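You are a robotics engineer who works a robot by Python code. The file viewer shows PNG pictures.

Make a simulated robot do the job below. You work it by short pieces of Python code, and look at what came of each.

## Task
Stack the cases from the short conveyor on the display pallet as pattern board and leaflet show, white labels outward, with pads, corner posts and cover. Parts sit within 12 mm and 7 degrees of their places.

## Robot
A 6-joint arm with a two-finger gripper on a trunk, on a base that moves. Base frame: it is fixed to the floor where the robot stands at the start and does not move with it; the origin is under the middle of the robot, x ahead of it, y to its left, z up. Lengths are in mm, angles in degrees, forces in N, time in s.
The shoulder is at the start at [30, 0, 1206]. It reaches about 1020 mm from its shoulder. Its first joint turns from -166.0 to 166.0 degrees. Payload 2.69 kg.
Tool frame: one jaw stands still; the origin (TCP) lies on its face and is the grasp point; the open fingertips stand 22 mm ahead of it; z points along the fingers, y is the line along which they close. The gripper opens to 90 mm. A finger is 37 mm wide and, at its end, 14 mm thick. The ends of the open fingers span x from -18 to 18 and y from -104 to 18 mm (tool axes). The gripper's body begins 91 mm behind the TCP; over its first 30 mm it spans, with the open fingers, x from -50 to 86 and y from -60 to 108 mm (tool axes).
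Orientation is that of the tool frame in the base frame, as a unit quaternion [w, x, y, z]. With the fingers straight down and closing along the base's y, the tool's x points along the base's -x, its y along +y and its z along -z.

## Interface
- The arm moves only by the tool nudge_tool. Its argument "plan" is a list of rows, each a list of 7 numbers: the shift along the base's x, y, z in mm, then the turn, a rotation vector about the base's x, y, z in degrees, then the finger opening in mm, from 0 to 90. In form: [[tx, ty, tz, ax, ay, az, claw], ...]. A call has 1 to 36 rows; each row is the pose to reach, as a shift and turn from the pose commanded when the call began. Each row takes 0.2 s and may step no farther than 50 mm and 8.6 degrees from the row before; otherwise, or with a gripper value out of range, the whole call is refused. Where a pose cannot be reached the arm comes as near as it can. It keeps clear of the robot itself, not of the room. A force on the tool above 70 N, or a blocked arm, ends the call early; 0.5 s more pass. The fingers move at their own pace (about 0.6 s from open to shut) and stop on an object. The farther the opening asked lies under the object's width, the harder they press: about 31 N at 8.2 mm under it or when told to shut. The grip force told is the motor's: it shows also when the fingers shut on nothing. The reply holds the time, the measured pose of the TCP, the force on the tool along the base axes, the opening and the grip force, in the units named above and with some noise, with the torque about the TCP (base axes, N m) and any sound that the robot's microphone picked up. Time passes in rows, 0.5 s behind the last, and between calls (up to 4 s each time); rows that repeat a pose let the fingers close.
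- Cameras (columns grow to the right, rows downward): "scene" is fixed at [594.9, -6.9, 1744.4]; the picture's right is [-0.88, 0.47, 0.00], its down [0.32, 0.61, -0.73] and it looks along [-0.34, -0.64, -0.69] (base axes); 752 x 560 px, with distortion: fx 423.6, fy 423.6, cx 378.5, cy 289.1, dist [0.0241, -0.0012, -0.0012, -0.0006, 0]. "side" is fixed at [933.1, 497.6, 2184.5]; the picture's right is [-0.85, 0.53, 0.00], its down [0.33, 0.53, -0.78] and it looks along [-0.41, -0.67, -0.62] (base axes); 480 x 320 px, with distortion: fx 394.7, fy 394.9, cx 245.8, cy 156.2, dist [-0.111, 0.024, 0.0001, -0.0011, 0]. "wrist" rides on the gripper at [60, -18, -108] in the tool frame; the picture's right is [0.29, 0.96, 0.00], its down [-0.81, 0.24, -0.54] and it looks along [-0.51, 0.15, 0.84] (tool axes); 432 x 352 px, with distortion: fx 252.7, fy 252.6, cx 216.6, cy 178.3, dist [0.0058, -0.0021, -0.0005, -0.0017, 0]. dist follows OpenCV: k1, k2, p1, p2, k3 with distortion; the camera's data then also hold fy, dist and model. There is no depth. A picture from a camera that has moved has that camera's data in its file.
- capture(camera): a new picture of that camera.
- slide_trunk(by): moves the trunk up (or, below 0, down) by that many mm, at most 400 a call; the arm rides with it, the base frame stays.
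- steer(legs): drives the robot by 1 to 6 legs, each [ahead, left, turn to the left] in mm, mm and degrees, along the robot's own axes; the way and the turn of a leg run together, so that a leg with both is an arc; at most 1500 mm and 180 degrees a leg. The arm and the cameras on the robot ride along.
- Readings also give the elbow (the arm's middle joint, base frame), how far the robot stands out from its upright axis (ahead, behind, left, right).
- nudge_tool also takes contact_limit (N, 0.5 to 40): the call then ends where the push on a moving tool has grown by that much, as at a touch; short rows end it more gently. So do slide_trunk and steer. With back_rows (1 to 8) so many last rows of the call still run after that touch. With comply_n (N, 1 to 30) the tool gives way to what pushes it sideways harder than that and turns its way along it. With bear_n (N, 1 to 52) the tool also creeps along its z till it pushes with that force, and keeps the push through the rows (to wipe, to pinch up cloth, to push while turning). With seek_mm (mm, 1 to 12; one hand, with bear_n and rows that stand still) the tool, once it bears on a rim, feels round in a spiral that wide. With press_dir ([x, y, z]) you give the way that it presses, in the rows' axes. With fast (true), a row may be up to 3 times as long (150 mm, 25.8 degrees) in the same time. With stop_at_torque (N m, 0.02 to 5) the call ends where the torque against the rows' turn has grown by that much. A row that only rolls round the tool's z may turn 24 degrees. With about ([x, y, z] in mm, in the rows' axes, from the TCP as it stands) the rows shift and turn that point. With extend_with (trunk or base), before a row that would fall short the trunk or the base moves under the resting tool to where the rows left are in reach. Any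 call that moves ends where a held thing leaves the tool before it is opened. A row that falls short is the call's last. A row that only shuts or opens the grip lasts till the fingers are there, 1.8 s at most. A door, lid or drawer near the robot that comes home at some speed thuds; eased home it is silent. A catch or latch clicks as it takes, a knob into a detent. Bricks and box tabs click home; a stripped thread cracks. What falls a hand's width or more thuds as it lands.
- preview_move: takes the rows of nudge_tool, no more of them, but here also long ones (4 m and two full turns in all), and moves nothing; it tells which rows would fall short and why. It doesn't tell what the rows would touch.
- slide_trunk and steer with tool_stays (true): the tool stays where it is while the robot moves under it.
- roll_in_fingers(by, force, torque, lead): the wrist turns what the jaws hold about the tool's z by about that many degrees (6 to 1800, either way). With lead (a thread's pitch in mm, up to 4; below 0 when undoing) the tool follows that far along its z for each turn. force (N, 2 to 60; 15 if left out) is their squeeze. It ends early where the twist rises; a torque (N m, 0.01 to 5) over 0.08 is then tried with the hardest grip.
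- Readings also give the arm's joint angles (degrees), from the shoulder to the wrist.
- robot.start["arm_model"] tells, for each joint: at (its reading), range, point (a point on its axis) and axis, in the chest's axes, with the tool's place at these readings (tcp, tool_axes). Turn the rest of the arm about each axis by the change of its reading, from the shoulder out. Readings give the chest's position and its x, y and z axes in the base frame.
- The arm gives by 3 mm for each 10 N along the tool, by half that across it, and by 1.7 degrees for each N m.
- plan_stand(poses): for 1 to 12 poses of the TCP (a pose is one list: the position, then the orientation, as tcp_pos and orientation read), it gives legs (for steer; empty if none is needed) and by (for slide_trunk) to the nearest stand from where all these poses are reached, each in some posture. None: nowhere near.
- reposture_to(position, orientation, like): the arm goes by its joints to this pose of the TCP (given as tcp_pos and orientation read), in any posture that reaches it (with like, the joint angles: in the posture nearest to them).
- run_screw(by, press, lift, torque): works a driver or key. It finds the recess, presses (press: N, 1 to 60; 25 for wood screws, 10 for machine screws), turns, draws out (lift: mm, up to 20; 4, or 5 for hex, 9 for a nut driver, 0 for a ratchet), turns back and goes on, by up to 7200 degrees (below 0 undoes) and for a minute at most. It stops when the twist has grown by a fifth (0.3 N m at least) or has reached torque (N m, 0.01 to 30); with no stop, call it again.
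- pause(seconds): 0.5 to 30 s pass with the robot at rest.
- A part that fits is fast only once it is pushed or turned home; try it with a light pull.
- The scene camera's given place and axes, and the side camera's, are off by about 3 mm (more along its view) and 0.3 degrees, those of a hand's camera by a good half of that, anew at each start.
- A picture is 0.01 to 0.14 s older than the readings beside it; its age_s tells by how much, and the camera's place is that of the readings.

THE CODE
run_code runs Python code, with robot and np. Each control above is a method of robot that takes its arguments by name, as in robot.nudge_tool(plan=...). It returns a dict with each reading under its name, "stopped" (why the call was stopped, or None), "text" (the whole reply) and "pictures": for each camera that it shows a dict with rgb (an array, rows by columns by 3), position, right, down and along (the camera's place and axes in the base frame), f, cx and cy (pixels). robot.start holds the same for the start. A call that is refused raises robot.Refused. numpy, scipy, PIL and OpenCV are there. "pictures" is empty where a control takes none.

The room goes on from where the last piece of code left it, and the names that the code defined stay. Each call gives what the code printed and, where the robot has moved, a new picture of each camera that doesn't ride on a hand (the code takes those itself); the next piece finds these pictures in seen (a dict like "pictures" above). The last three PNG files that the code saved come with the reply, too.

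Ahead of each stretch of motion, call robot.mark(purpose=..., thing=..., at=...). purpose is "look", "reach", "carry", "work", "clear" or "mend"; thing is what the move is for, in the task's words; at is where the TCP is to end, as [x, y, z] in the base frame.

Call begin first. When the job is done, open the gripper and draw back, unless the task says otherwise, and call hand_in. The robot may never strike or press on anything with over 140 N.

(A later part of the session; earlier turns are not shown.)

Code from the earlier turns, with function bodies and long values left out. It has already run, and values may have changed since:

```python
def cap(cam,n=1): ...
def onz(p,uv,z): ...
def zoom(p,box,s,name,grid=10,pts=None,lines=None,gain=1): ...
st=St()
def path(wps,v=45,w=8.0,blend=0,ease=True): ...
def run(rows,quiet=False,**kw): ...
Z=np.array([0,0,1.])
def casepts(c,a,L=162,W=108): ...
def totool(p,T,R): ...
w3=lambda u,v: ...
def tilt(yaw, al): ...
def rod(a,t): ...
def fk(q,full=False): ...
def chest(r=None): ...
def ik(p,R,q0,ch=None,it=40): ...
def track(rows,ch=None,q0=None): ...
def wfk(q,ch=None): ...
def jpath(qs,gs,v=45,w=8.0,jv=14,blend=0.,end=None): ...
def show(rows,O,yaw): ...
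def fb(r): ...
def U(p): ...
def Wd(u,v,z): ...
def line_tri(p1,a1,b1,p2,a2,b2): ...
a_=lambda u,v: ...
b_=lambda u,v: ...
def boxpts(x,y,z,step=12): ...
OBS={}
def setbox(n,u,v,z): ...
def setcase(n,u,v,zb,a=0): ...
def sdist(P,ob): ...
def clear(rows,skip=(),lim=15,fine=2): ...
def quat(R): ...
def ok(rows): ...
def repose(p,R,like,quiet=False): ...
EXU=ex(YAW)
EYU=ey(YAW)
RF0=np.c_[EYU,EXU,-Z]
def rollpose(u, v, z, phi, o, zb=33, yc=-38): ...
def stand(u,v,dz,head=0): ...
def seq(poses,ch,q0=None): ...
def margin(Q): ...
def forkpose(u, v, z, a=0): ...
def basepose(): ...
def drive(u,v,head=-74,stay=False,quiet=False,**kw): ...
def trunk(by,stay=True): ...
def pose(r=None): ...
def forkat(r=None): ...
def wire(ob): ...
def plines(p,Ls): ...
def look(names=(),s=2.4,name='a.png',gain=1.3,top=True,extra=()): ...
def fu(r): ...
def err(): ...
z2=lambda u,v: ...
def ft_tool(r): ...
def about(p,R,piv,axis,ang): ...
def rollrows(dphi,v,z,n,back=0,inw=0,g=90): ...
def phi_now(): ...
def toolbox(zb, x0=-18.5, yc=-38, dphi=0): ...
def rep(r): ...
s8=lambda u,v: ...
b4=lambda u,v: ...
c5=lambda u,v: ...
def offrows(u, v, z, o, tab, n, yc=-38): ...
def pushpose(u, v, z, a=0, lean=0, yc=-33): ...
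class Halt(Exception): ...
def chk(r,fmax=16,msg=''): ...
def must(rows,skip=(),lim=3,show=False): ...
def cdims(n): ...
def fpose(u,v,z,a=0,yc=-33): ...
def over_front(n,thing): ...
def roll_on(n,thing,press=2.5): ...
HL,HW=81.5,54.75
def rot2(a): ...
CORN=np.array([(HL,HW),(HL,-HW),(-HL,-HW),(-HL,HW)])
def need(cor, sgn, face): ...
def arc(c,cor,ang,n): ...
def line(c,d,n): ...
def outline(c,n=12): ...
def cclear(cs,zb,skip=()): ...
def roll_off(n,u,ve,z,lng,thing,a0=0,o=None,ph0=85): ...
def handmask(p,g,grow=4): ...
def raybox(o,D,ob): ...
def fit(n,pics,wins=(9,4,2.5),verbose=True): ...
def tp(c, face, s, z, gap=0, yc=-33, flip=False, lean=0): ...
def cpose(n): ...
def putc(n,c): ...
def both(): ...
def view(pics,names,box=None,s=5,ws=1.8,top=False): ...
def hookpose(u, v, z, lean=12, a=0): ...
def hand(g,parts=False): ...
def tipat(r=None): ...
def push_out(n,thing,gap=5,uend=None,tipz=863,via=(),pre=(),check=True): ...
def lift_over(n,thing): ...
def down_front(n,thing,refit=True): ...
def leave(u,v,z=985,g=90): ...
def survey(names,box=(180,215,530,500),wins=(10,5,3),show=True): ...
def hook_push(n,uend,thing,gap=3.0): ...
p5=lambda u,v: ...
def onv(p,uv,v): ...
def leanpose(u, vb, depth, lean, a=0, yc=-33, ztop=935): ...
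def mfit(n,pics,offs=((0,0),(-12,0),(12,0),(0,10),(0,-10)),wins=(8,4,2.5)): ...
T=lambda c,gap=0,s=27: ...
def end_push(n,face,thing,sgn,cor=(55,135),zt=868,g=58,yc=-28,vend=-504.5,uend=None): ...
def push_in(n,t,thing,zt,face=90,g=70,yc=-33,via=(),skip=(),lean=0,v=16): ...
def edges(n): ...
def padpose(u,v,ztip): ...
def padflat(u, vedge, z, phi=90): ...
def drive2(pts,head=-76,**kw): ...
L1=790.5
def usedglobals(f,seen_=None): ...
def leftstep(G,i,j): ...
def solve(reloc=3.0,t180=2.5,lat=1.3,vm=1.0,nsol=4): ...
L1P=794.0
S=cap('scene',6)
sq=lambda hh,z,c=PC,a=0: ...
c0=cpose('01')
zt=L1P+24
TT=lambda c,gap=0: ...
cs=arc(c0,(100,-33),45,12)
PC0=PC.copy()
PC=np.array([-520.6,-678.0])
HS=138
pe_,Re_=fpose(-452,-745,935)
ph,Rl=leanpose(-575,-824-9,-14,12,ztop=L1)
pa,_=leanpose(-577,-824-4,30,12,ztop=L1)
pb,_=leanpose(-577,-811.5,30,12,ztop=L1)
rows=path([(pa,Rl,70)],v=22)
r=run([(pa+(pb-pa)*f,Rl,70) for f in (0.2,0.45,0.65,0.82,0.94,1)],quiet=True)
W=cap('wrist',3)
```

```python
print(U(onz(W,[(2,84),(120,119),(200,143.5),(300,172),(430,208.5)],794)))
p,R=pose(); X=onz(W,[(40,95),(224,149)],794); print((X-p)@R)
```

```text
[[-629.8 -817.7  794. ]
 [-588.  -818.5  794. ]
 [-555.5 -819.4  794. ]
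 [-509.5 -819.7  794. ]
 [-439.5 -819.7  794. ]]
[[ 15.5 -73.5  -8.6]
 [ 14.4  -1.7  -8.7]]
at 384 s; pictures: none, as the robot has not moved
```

```python
r=run([(pb+EYU*d,Rl,70) for d in (1.5,3.2,4.2)],quiet=True); rep(r); chk(r,25)
W=cap('wrist',2); W1=W
pa2,_=leanpose(-437,-822-4,30,12,ztop=L1); pb2,_=leanpose(-437,-808,30,12,ztop=L1)
robot.mark(purpose='mend',thing='green case',at=list(map(float,pb2)))
rows=path([(st.p-EYU*18,Rl,70),(pa2,Rl,70)],v=35,blend=0.3); must(rows,skip=['00','pad1'],lim=1,show=True)
r=run(rows,quiet=True); chk(r,3)
W2=cap('wrist',2)
r=run([(pa2+(pb2-pa2)*f,Rl,70) for f in (0.2,0.45,0.65,0.82,0.94,1)],quiet=True); rep(r); print(U(err()))
W=cap('wrist',3)
for w_,nm in((W1,'a.png'),(W2,'b.png'),(W,'c.png')): zoom(w_,(0,0,432,250),2.2,nm,40,gain=1.1,lines=plines(w_,[[Wd(-700,v_,794),Wd(-360,v_,794)] for v_ in(-814.5,)]))
```

```text
phi 11.9 Fw [ -0.1 -12.2   1.1] Ft [-12.1  -0.1   1.4] Mt [0.08, -0.01, -0.13] fork [-581.9 -837.2  765.7] J [34.1, 53.9, 0.0, 60.9, 8.5, 55.3, -41.0] 
  clear {('03', 'F'): (6.1, 2), ('03', 'M'): (6.2, 6), ('20', 'blob'): (3.5, 6)}
  phi 11.9 Fw [ 1.4 -9.2  4.6] Ft [-10.    1.3  -2.6] Mt [0.06, 0.14, -0.08] fork [-441.3 -837.7  764.9] J [24.0, 43.3, 0.0, 82.0, 7.5, 43.9, -31.5] 
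[-0.7  4.1  0.4]
at 388 s; pictures: scene, side, a.png, b.png, c.png
```

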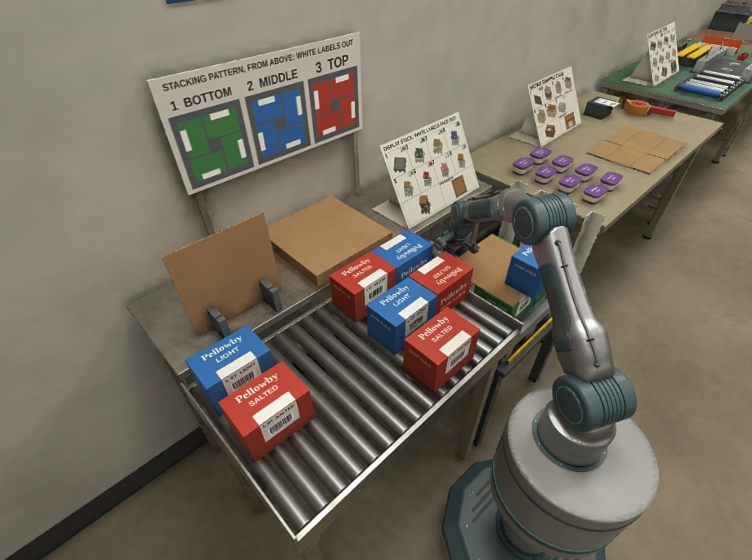

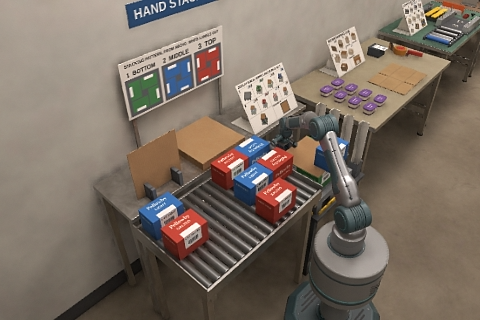

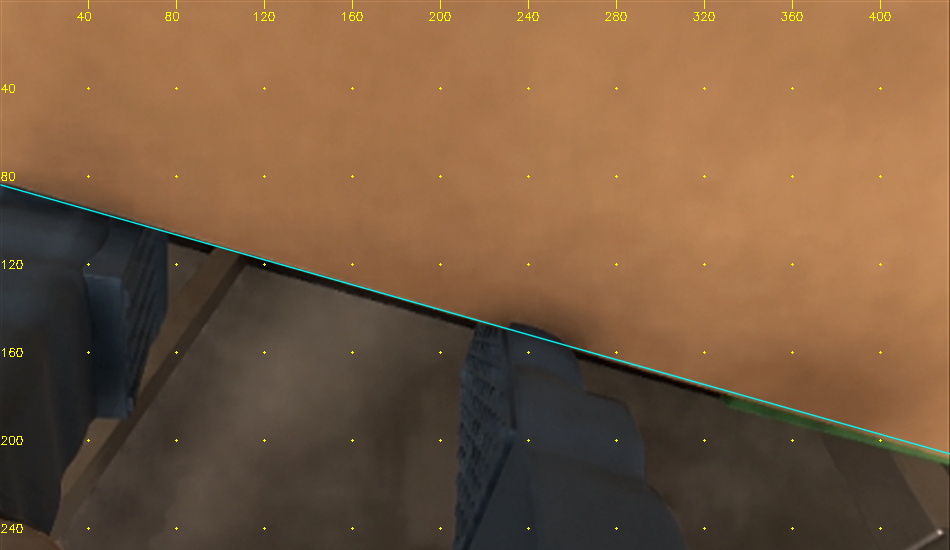

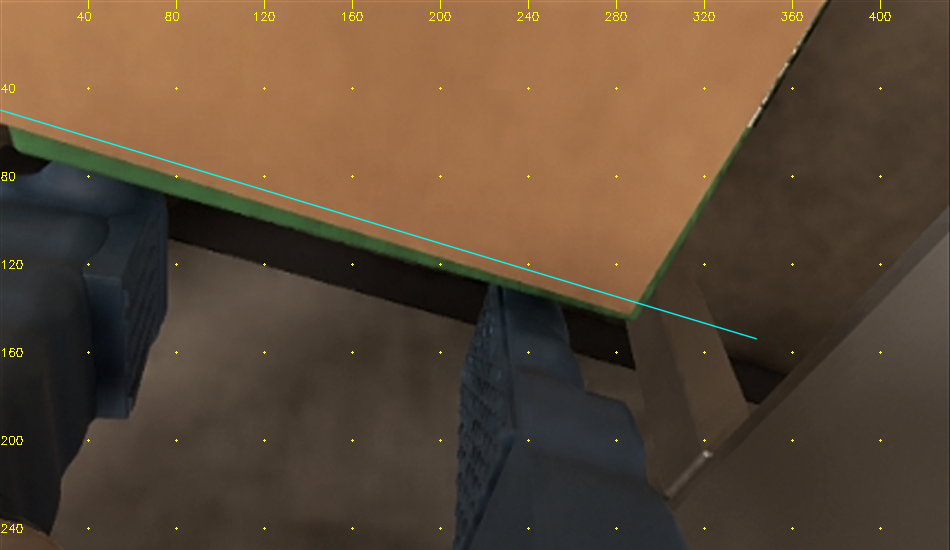

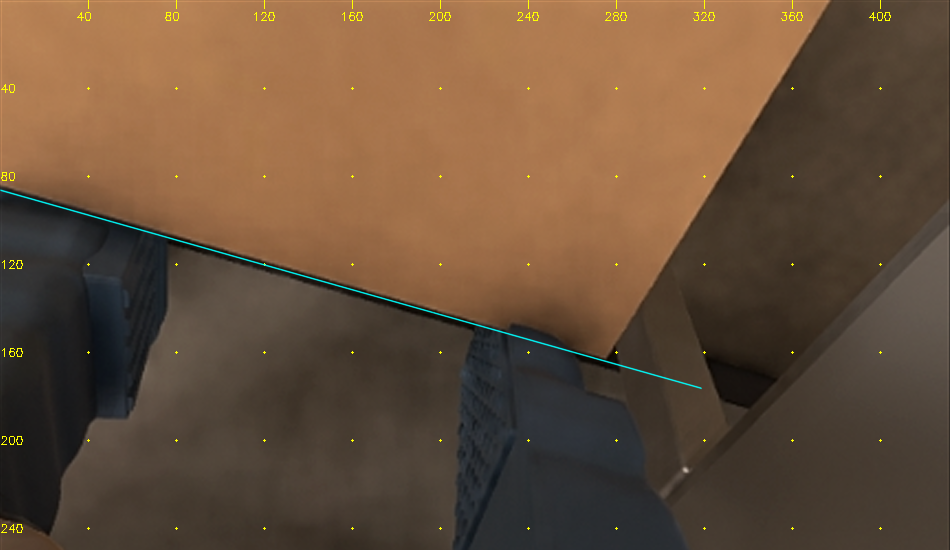

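```python
putc('00',[-579.8,-814+HW,0]); putc('03',[PC0[0]+138.3-HW,-814+HL,-90]); OBS['pad1']=(np.array([PC0[0]+3,-678.3,792.3]),np.array([135.5,135.5,1.8]),0.0)
c=cpose('01'); putc('01',[c[0],c[1]+8,0]); c0=cpose('01')
ph,Rh_=tp(c0,90,-30,930,14)
robot.mark(purpose='reach',thing='blue case',at=list(map(float,tp(c0,90,-30,zt,1)[0])))
rows=path([(st.p-EYU*8-EXU*8+Z*6,Rl,70),(st.p-EYU*10-EXU*25+Z*55,Rl,70),(fpose(-520,-700,945)[0],RF0,70),(ph,Rh_,70)],v=45,blend=0.5); must(rows,lim=0.5,show=True)
r=run(rows,quiet=True); chk(r,4)
pics=both(); fit('01',pics[:1]); view(pics,['01','pad1'],ws=2)
```

```text
clear {('03', 'F'): (0.3, 0), ('pad1', 'F'): (-0.9, 0), ('00', 'M'): (-0.0, 0), ('03', 'M'): (0.1, 0), ('pad1', 'M'): (-0.9, 0), ('20', 'blob'): (7.0, 0)}
  fit 01 [-536.3 -569.     0.5] moved [ 2.6 -1.5  0.5] n 82 inl 0.77
at 391 s; pictures: scene, side, a.png
```

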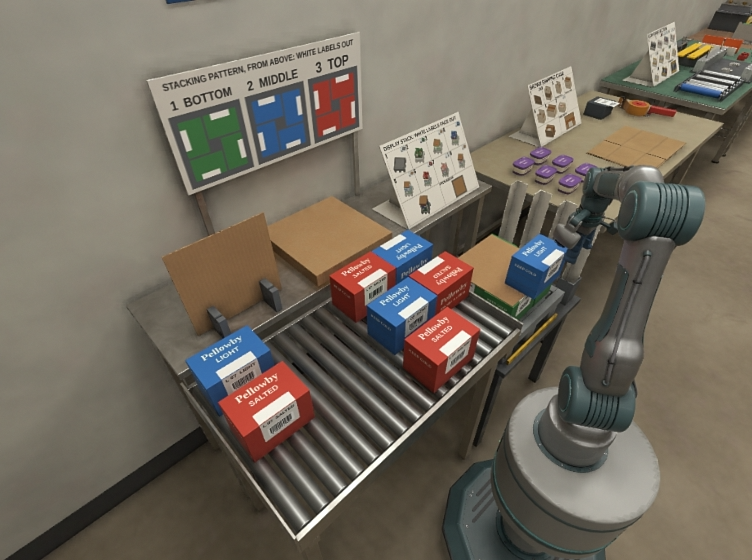

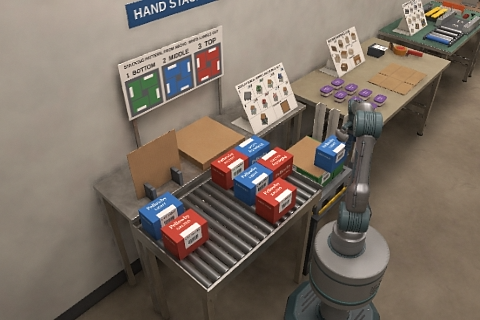

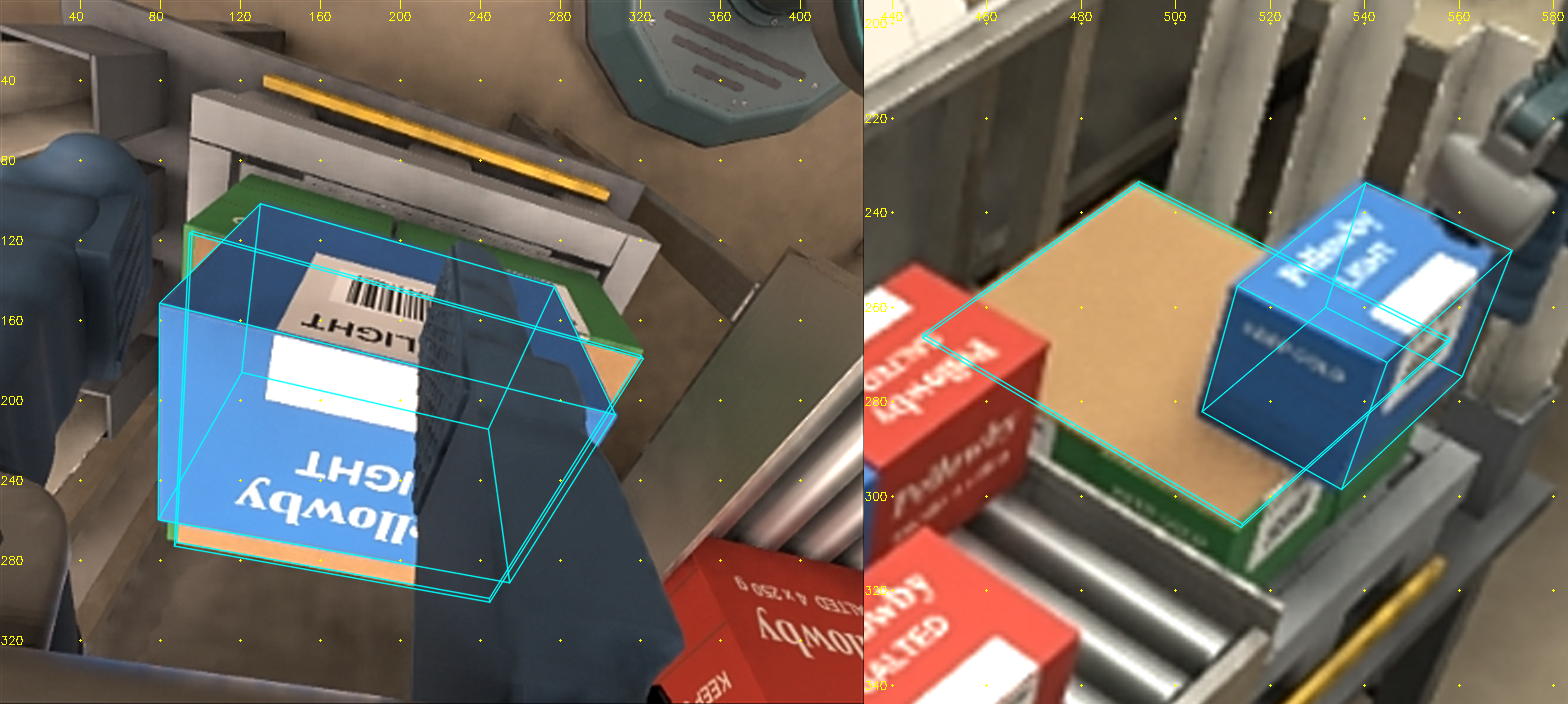

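```python
W_h2=pics[0]; Spad0=pics[1]
c0=cpose('01'); cs=arc(c0,(100,-33),45,12)
rows=path([(TT(c0,7)[0]+Z*60,*TT(c0)[1:]),TT(c0,4)],v=38,blend=0.4); must(rows,lim=1.5); r=run(rows,quiet=True); chk(r,4)
robot.mark(purpose='carry',thing='blue case',at=list(map(float,TT(cs[-1])[0])))
r=run([TT(c0,0)]+[TT(x) for x in cs[:3]],quiet=True); rep(r); chk(r,9); putc('01',cs[2])
pics=both(); view(pics,['01','pad1'],ws=2)
```

```text
every row is in reach {('01', 'blob'): (0.0, 4)}
Traceback (most recent call last):
  File "code132", line 3, in <module>
    rows=path([(TT(c0,7)[0]+Z*60,*TT(c0)[1:]),TT(c0,4)],v=38,blend=0.4); must(rows,lim=1.5); r=run(rows,quiet=True); chk(r,4)
                                                                         ~~~~^^^^^^^^^^^^^^
  File "code52", line 9, in must
    if not t.startswith('every') or bad: print(t,bad); raise Halt('path')
                                                       ^^^^^^^^^^^^^^^^^^
Halt: path
at 391 s; pictures: scene, side
```

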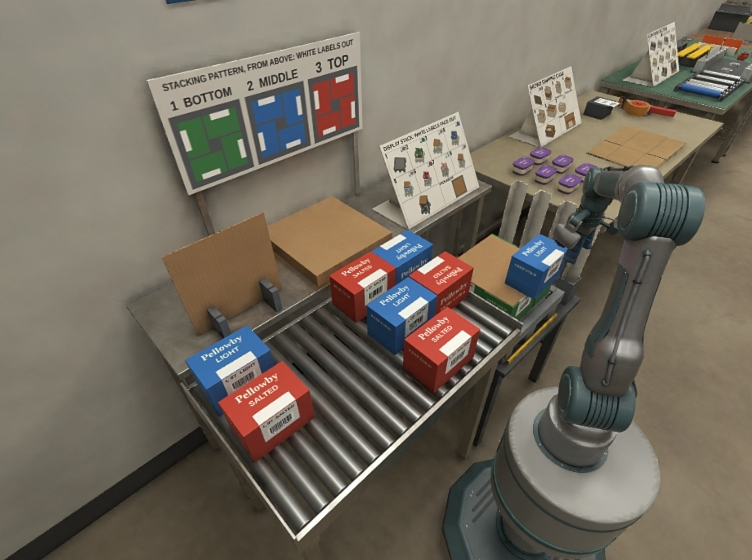

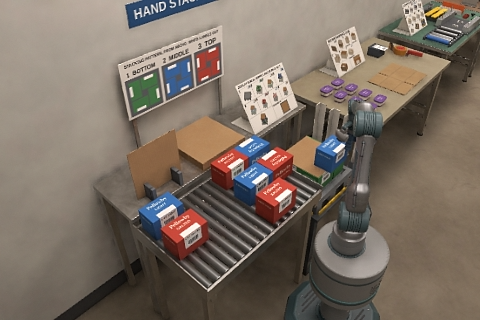

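```python
zt=L1P+43
rows=path([(TT(c0,7)[0]+Z*50,*TT(c0)[1:]),TT(c0,4)],v=38,blend=0.4); must(rows,lim=1.5,show=True); r=run(rows,quiet=True); chk(r,4)
robot.mark(purpose='carry',thing='blue case',at=list(map(float,TT(cs[-1])[0])))
r=run([TT(c0,0)]+[TT(x) for x in cs[:3]],quiet=True); rep(r); chk(r,9); putc('01',cs[2])
pics=both(); view(pics,['01','pad1'],ws=2)
```

```text
clear {('01', 'F'): (3.7, 3), ('01', 'M'): (3.7, 3), ('01', 'blob'): (13.8, 3)}
  phi 0.2 Fw [ 0.5  1.5 -0.5] Ft [1.4 0.8 0.5] Mt [-0.03, -0.01, 0.14] fork [-590.  -525.1  837.8] J [52.3, 24.5, 0.0, 102.3, 0.3, 52.9, -66.3]
at 393 s; pictures: scene, side, a.png
```

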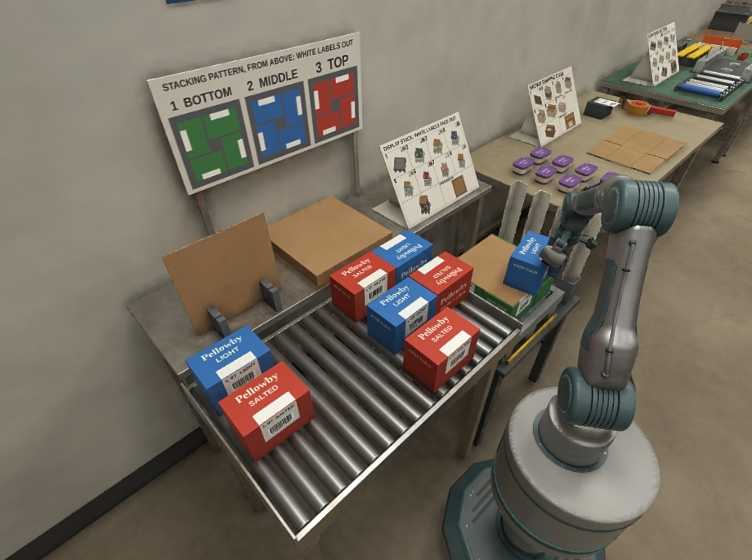

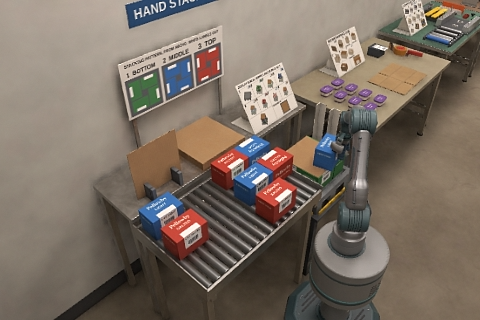

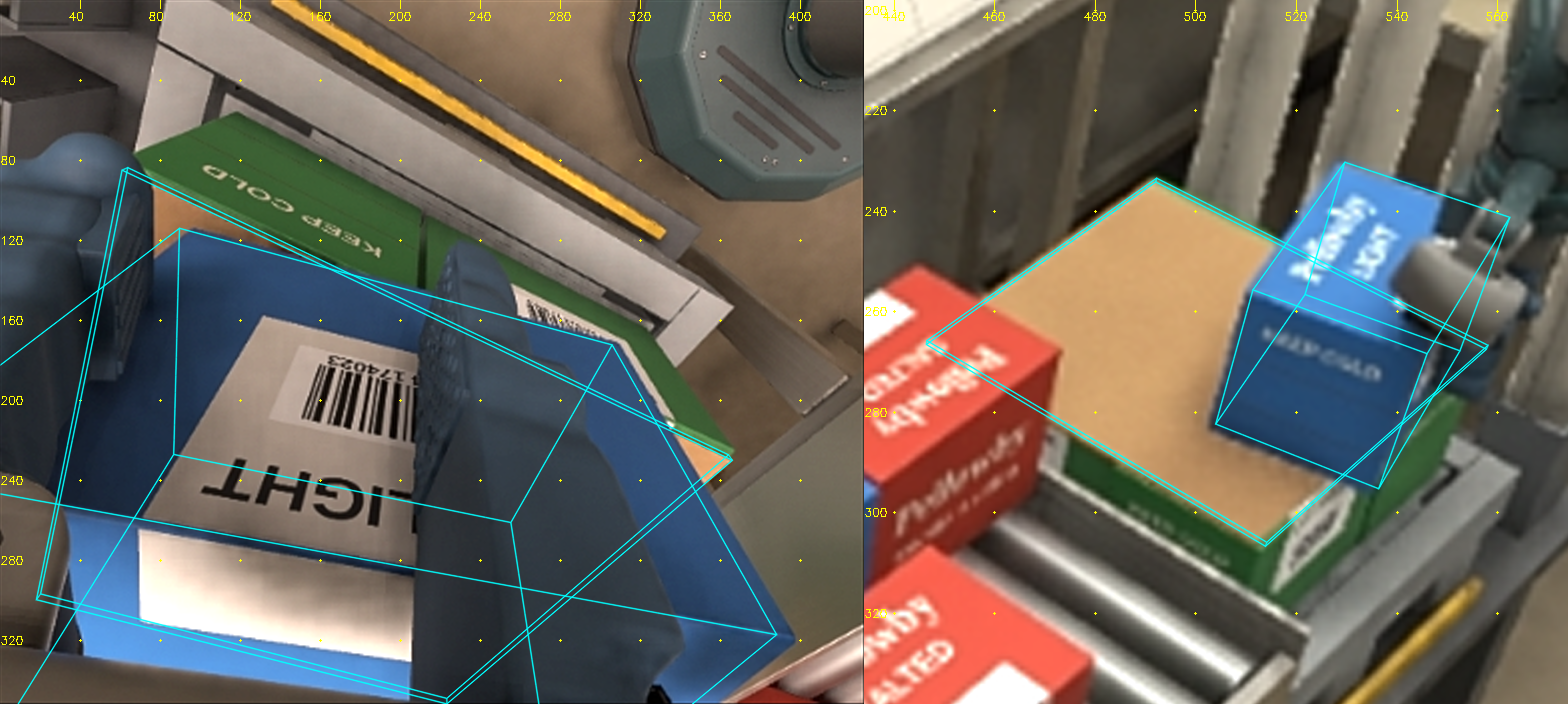

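```python
rows=[TT(x) for x in cs[3:]]; must(rows,skip=['01'])
r=run(rows,quiet=True); rep(r); chk(r,9); putc('01',cs[-1]); c1=cpose('01')
TE=lambda c,gap=0,z=None,s=0:(*tp(c,0,s,z or zt,gap,-28),58)
robot.mark(purpose='reach',thing='blue case',at=list(map(float,TE(c1,1)[0])))
up=st.p+st.R[:,0]*8+Z*8
rows=path([(up,st.R,70),(up+Z*80,st.R,68),TE(c1,16,928)],v=42,w=8.3,blend=0.45); must(rows,lim=0.5,show=True); print(margin(track(rows)))
r=run(rows,quiet=True); chk(r,4)
pics=both(); fit('01',pics[:1]); view(pics,['01','pad1'],ws=2); print(cpose('01')[:2]-PC)
```

```text
phi -0.0 Fw [-1.6  3.7  1.4] Ft [ 3.8  1.5 -1.4] Mt [0.05, 0.04, 0.26] fork [-604.8 -623.8  835.2] J [47.4, 33.2, 0.0, 87.6, 0.1, 59.0, -94.8] 
  clear {('01', 'F'): (2.7, 0), ('01', 'M'): (2.7, 0), ('01', 'blob'): (18.7, 0)}
(44, 3, 61, 0)
  fit 01 [-524.3 -645.8   44.8] moved [ 5.3  3.4 -0.7] n 80 inl 0.66
[-3.7 32.2]
at 399 s; pictures: scene, side, a.png
```

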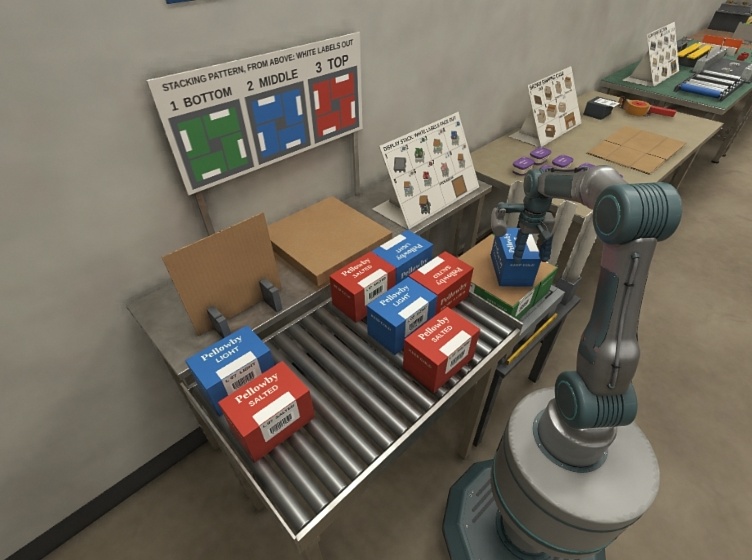

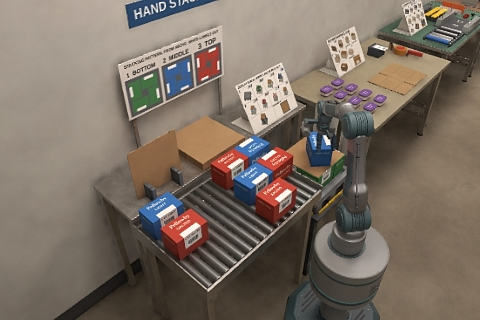

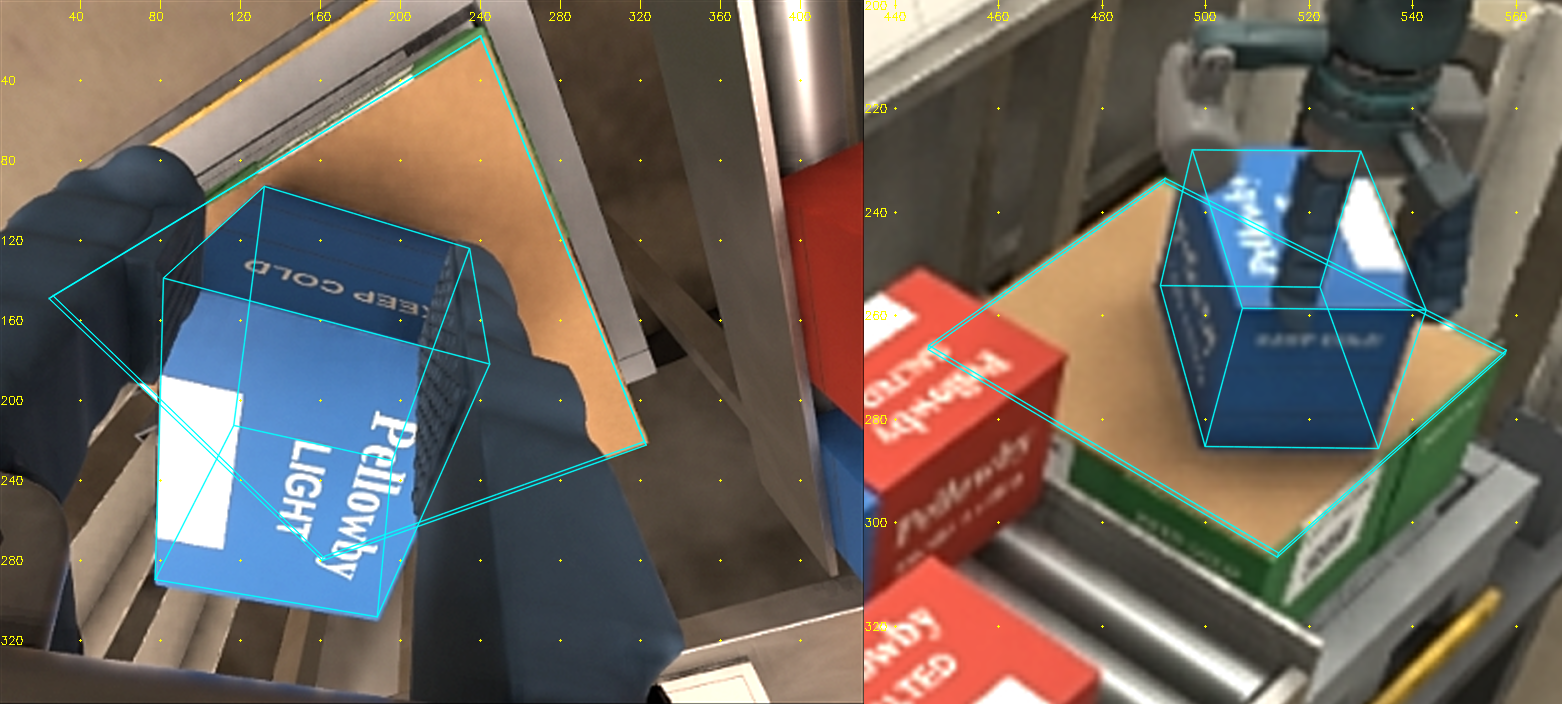

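```python
c1=cpose('01'); tB=np.array([PC[0]-HS+HW,PC[1]-HS+HL,90.])
def arcplan(c,t,cy=-122,cx=-55):
    da=t[2]-c[2]; sg=np.sign(da); e=arc(c,(cx,cy*sg),da,1)[-1]; hd=rot2(c[2])@np.array([-1,0.]); d=(t[0]-e[0])/hd[0]
    return d,e[1]+hd[1]*d-t[1]
for cy in(-110,-122,-135): print(cy,arcplan(c1,tB,cy))
d,_=arcplan(c1,tB,-122); cA=c1+np.r_[rot2(c1[2])@np.array([-d,0]),0]
cs=[cA]+arc(cA,(-55,-122),tB[2]-c1[2],12)
rows=path([(TE(c1,7)[0]+Z*50,*TE(c1)[1:]),TE(c1,4)],v=38,blend=0.4); must(rows,lim=1.5,show=True); r=run(rows,quiet=True); chk(r,4)
robot.mark(purpose='carry',thing='blue case',at=list(map(float,TE(tB)[0])))
rows=[TE(c1,0)]+[TE(x) for x in cs[:8]]; must(rows,skip=['01'])
r=run(rows,quiet=True); rep(r); chk(r,9); putc('01',cs[7])
pics=both(); print(cs[7]); fit('01',pics[:1],wins=(6,3)); view(pics,['01','pad1'],ws=2)
```

```text
-110 (np.float64(11.313188964173628), np.float64(18.895090203332188))
-122 (np.float64(6.319189048049348), np.float64(13.901090287207808))
-135 (np.float64(0.9090224722480582), np.float64(8.490923711406367))
  clear {('01', 'F'): (3.5, 3), ('01', 'M'): (3.5, 3)}
  phi 0.0 Fw [ 1.3  2.  -0.2] Ft [2.3 0.6 0.2] Mt [-0.07, 0.04, 0.12] fork [-556.4 -586.3  837.6] J [43.7, 28.0, 0.0, 96.5, 0.5, 55.5, -27.0] 
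[-579.6 -684.2   71.2]
  fit 01 [-623.5 -667.9   67.2] moved [-43.9  16.3  -4. ] n 20 inl 0.65
at 403 s; pictures: scene, side, a.png
```

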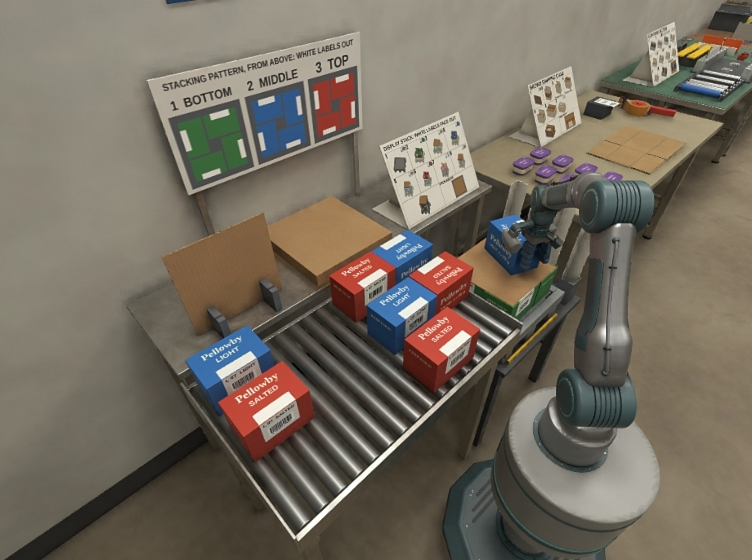

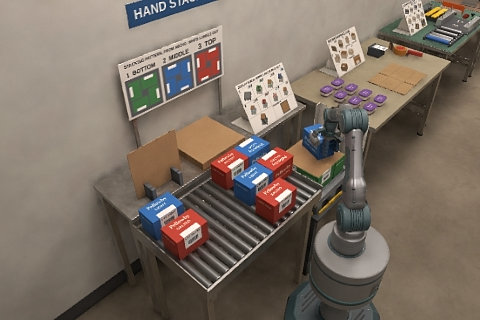

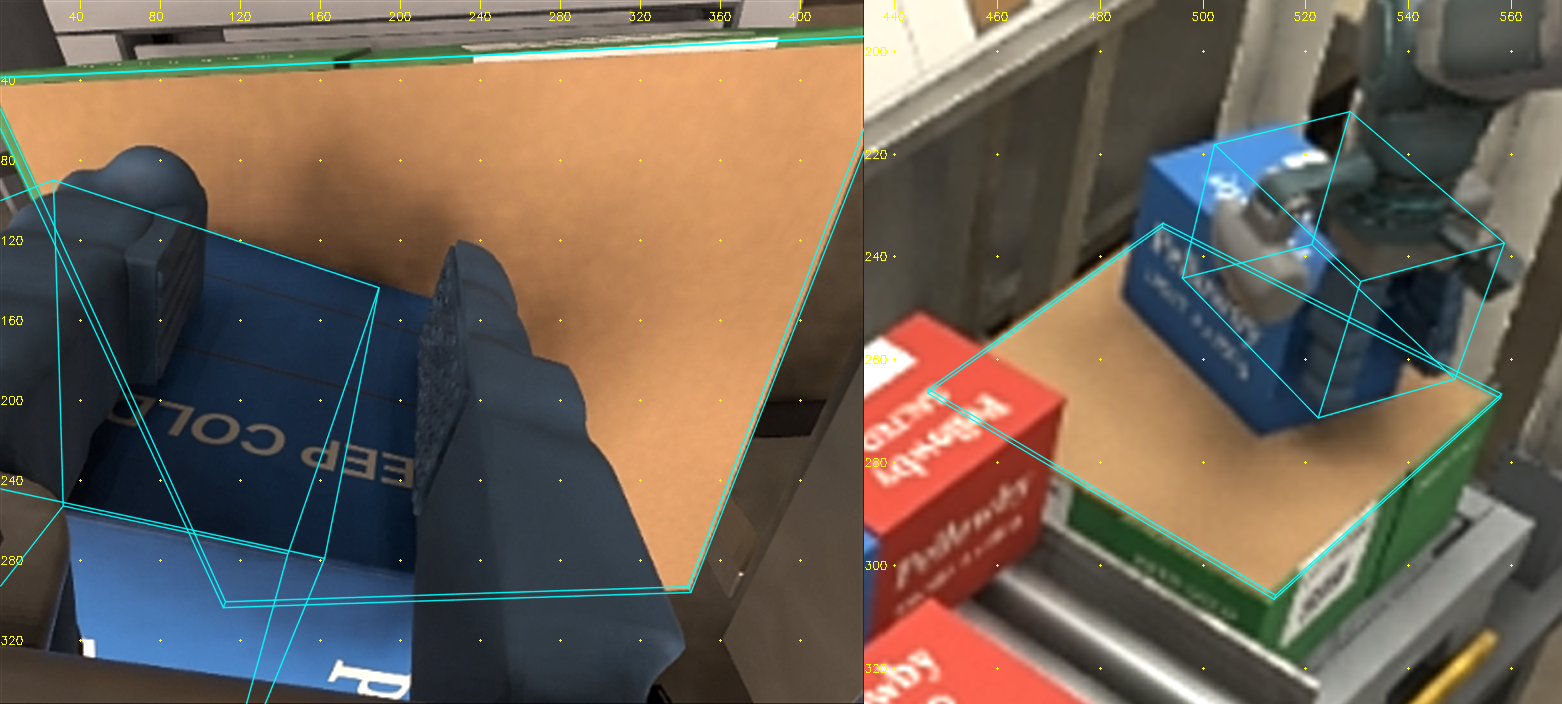

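```python
putc('01',cs[7]); S=cap('scene',8); W=pics[0]
A=U(onz(W,[(104,119),(160,135.5),(214,149.5)],L1P)); print(A,np.degrees(np.arctan(np.polyfit(A[:,0],A[:,1],1)[0]))+90)
A=U(onz(W,[(36,258),(120,272.5),(206,287)],909.5)); print(A,np.degrees(np.arctan(np.polyfit(A[:,0],A[:,1],1)[0]))+90)
print('model corners',(CORN@rot2(cs[7][2]).T+cs[7][:2]))
zoom(S,(470,205,560,290),11,'a.png',10,gain=1.4,lines=plines(S,wire(OBS['01'])))
fit('01',[S],wins=(4,2.5))
```

```text
[[-599.1 -593.6  794. ]
 [-562.4 -607.5  794. ]
 [-523.9 -620.4  794. ]] 70.36514003785857
[[-580.3 -600.2  909.5]
 [-555.2 -608.9  909.5]
 [-526.5 -618.6  909.5]] 71.13265981159594
model corners [[-605.1 -589.4]
 [-501.4 -624.7]
 [-554.1 -779. ]
 [-657.7 -743.6]]
  fit 01 [-578.4 -687.7   69.6] moved [ 1.1 -3.5 -1.6] n 100 inl 0.99
at 403 s; pictures: a.png
```

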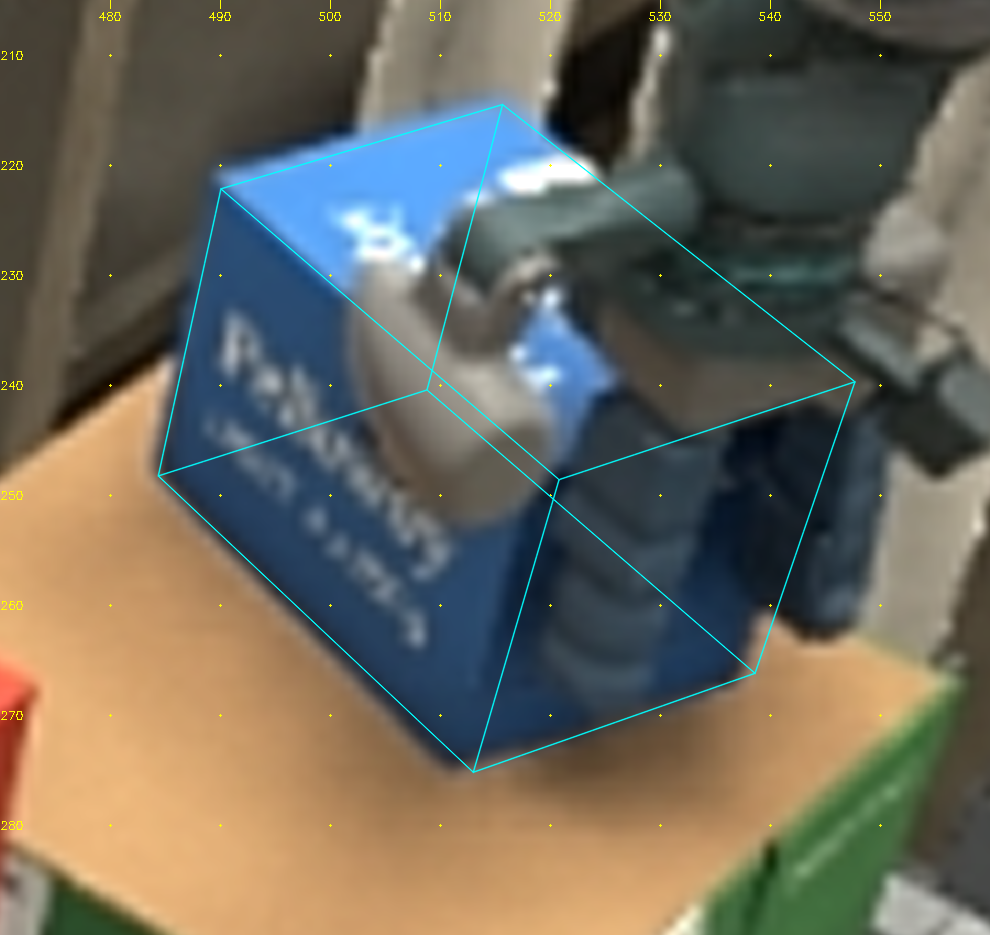

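```python
tB2=tB+[-0.5,3,0.6]
rows=[TE(x) for x in cs[8:]]+[TE((cs[-1]+tB2)/2+[0,-2,0]),TE(tB2)]; must(rows,skip=['01'],show=True)
r=run(rows,quiet=True); rep(r); chk(r,9); putc('01',tB)
pe_,Re_=fpose(-575,-590,950)
robot.mark(purpose='clear',thing='blue case',at=list(map(float,pe_)))
rows=path([(st.p+EYU*10+Z*10,st.R,58),(st.p+EYU*20+Z*70,st.R,64),(pe_,Re_,70)],v=42,blend=0.5); must(rows,lim=0.5); r=run(rows,quiet=True); chk(r,4)
pics=both(); fit('01',pics[:1],wins=(6,3)); view(pics,['01','pad1'],ws=2); print(edges('01'))
```

```text
clear {}
  phi -0.2 Fw [0.1 5.3 0.5] Ft [ 5.3  0.1 -0.5] Mt [0.06, 0.06, 0.26] fork [-615.4 -630.   836.6] J [45.0, 36.1, 0.0, 82.4, -0.1, 61.5, -47.3] 
  fit 01 [-604.4 -732.2   88.9] moved [-0.5  2.3 -1.1] n 121 inl 0.82
(array([-140. , -136.7]), array([-27.5,  28.3]))
at 406 s; pictures: scene, side, a.png
```

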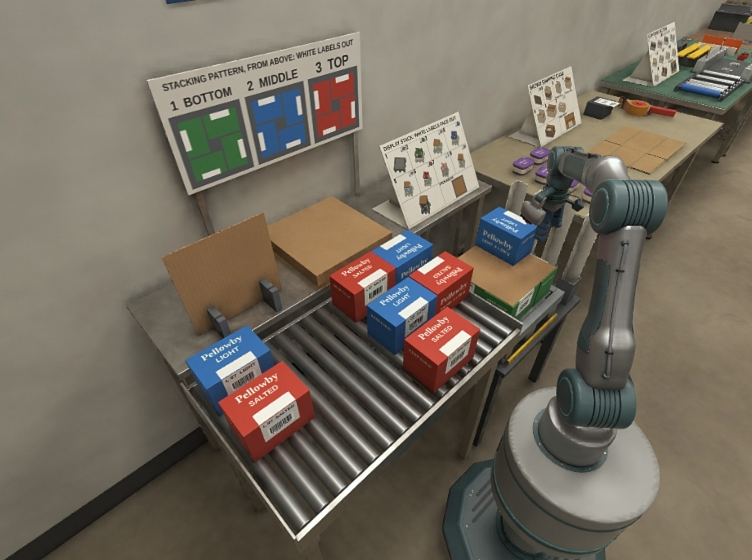

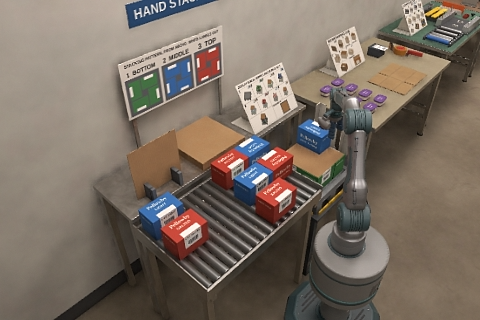

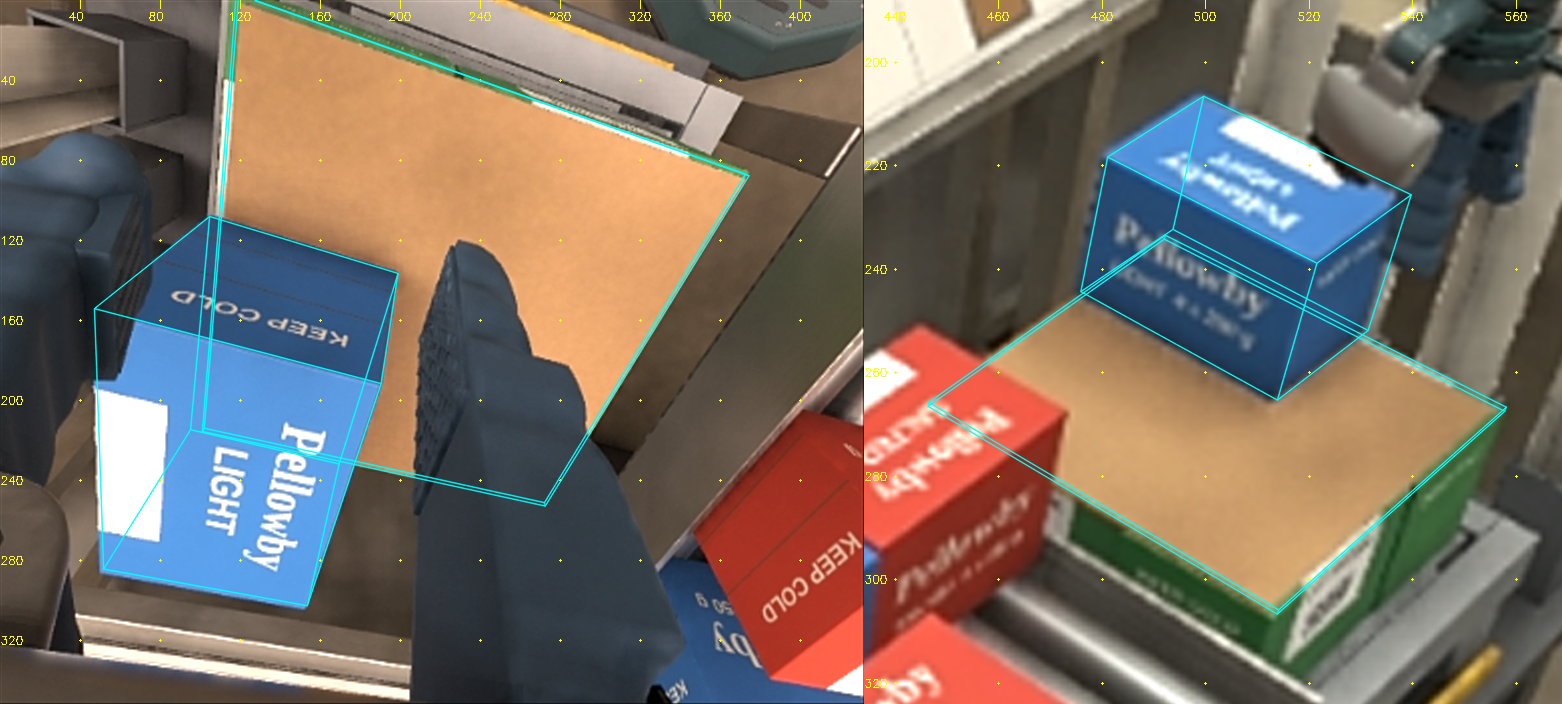

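```python
OBS['pad1']=(np.array([PC[0]+2.5,PC[1]-2,792.3]),np.array([135.5,135.5,1.8]),0.0)
robot.mark(purpose='reach',thing='red case in the way',at=list(map(float,fpose(-208,-790,863)[0])))
r=drive(200,-168,-76)
push_out('10','red case in the way',gap=5,uend=-204)
lift_over('10','red case in the way')
pics=both(); fit('10',pics[:1]); view(pics,['10'])
```

```text
t 408.6 tcp [-56.5, -619.8, 968.1] F [-0.3, -0.6, 0.1] M [0.0, -0.04, -0.03] open 69.7 0.0 J [45.7, 24.0, 0.0, 85.0, -0.1, 70.9, -48.2] stop None
  base [ 196.6 -168.4] -76.3 tcp [-225.2 -580.2  968.1]
  fit 10 [-213.7 -711.7   -0.2] moved [-5.1  1.2 -0.5] n 36 inl 0.89
  phi -0.0 Fw [-0.6 -3.8  1.7] Ft [-3.8 -0.6 -1.7] Mt [0.11, 0.01, -0.2] fork [-208.2 -574.   864.4] J [42.2, 22.3, 0.0, 101.2, -0.1, 56.2, -44.4] 
  face at -446.0
  fit 10 [-205.5 -500.3   -0.4] moved [-2.3  0.4 -0.4] n 77 inl 0.99
at 417 s; pictures: scene, side, a.png
```

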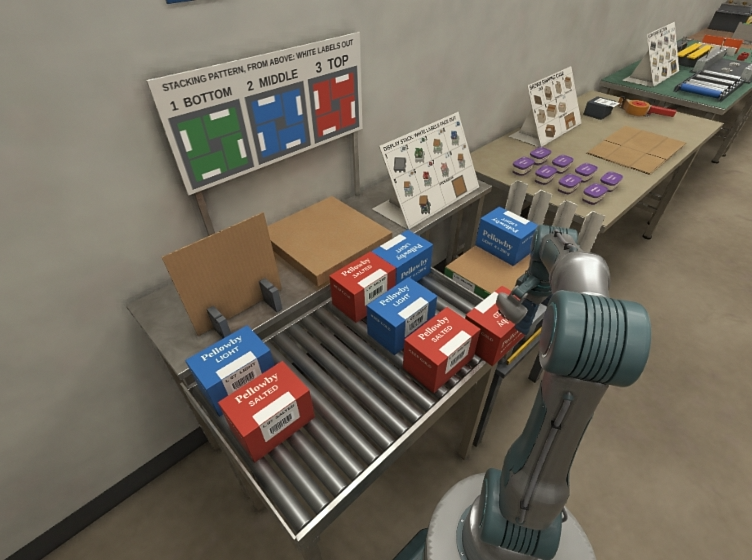

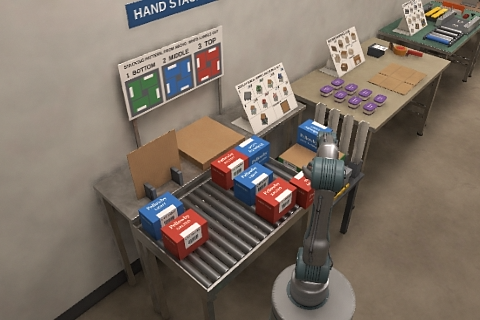

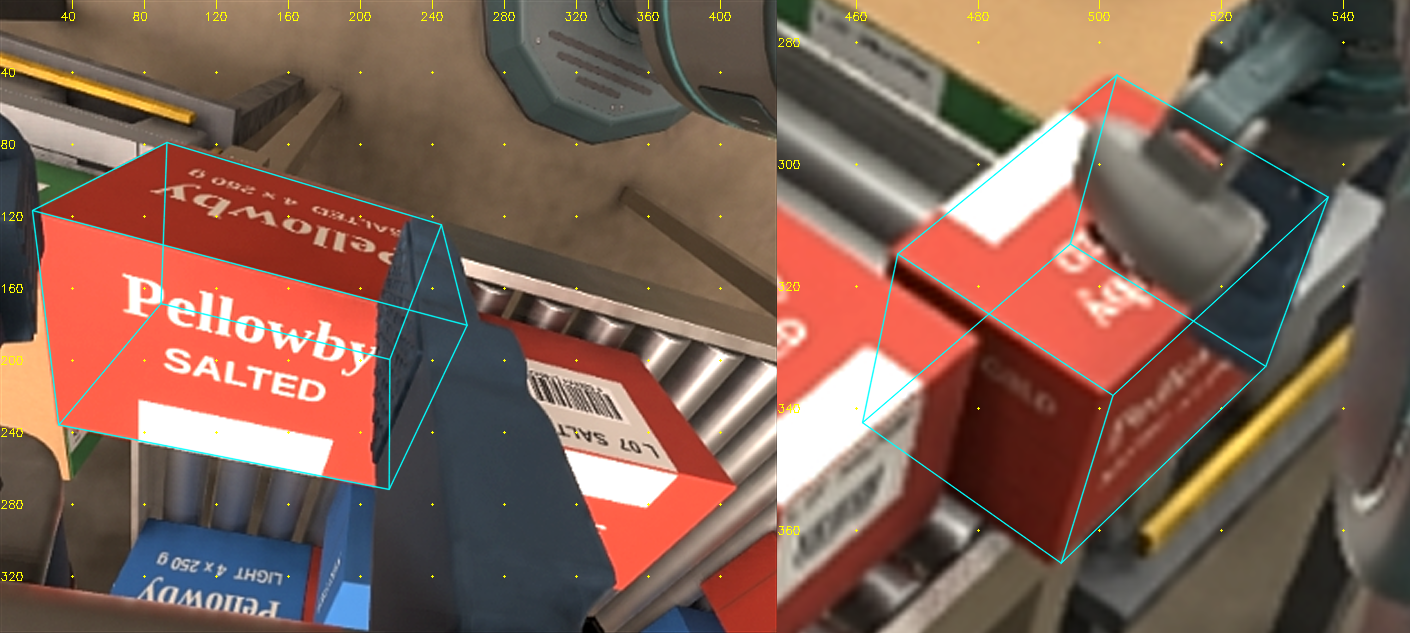

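```python
r=drive(338,-166,-76,stay=True)
down_front('10','red case in the way'); roll_on('10','red case in the way')
robot.mark(purpose='carry',thing='red case in the way',at=list(map(float,rollpose(160,-470.5,821,0,24,29)[0])))
r=drive(712,-166,-76); rep(r)
```

```text
t 420.6 tcp [-47.2, -451.0, 982.9] F [-0.3, -0.7, -0.3] M [-0.01, 0.01, 0.03] open 88.2 0.1 J [64.2, 21.1, 0.0, 87.2, 0.1, 71.5, -66.4] stop None
  base [ 338.2 -167. ] -76.1 tcp [-169.7 -420.5  982.9]
  phi 0.2 Fw [-0.3  0.7 -0.2] Ft [ 0.7 -0.3  0.2] Mt [-0.01, -0.01, 0.0] fork [-207.2 -423.9  826.7] J [63.9, 28.2, 0.0, 97.9, 0.2, 53.6, -66.1] stopped in row 6: the force on the tool changed by as much as was asked; the commanded pose now lies on the row's line, as far along as the tool got
  phi 39.9 Fw [0.8 7.6 4.6] Ft [ 2.9  0.8 -8.4] Mt [-0.01, -0.47, -0.06] fork [-206.6 -428.5  793.1] J [80.4, 31.5, 0.0, 110.6, 57.9, 48.5, -126.5] 
  phi 88.8 Fw [  0.2  -0.3 -10.9] Ft [10.9  0.1  0.5] Mt [-0.02, -0.3, 0.37] fork [-206.2 -391.   775.9] J [95.3, 56.2, 0.0, 107.0, 83.0, 90.8, -162.6] 
  weight 10.9 CoM y,z -34.0 -28.0
t 430.8 tcp [301.3, -300.9, 776.5] F [-0.5, -0.7, -11.6] M [-0.19, -0.5, 0.0] open 89.1 0.5 J [95.3, 56.2, 0.0, 106.8, 83.0, 90.8, -162.5] stop None
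  base [ 708.4 -160.5] -75.0 tcp [ 206.7 -372.3  776.5]
  phi 88.6 Fw [ -0.7  -0.5 -11.6] Ft [11.6 -0.9  0.8] Mt [-0.02, -0.32, 0.43] fork [ 168.9 -394.6  775.3] J [95.3, 56.2, 0.0, 106.8, 83.0, 90.8, -162.5]
at 431 s; pictures: scene, side
```

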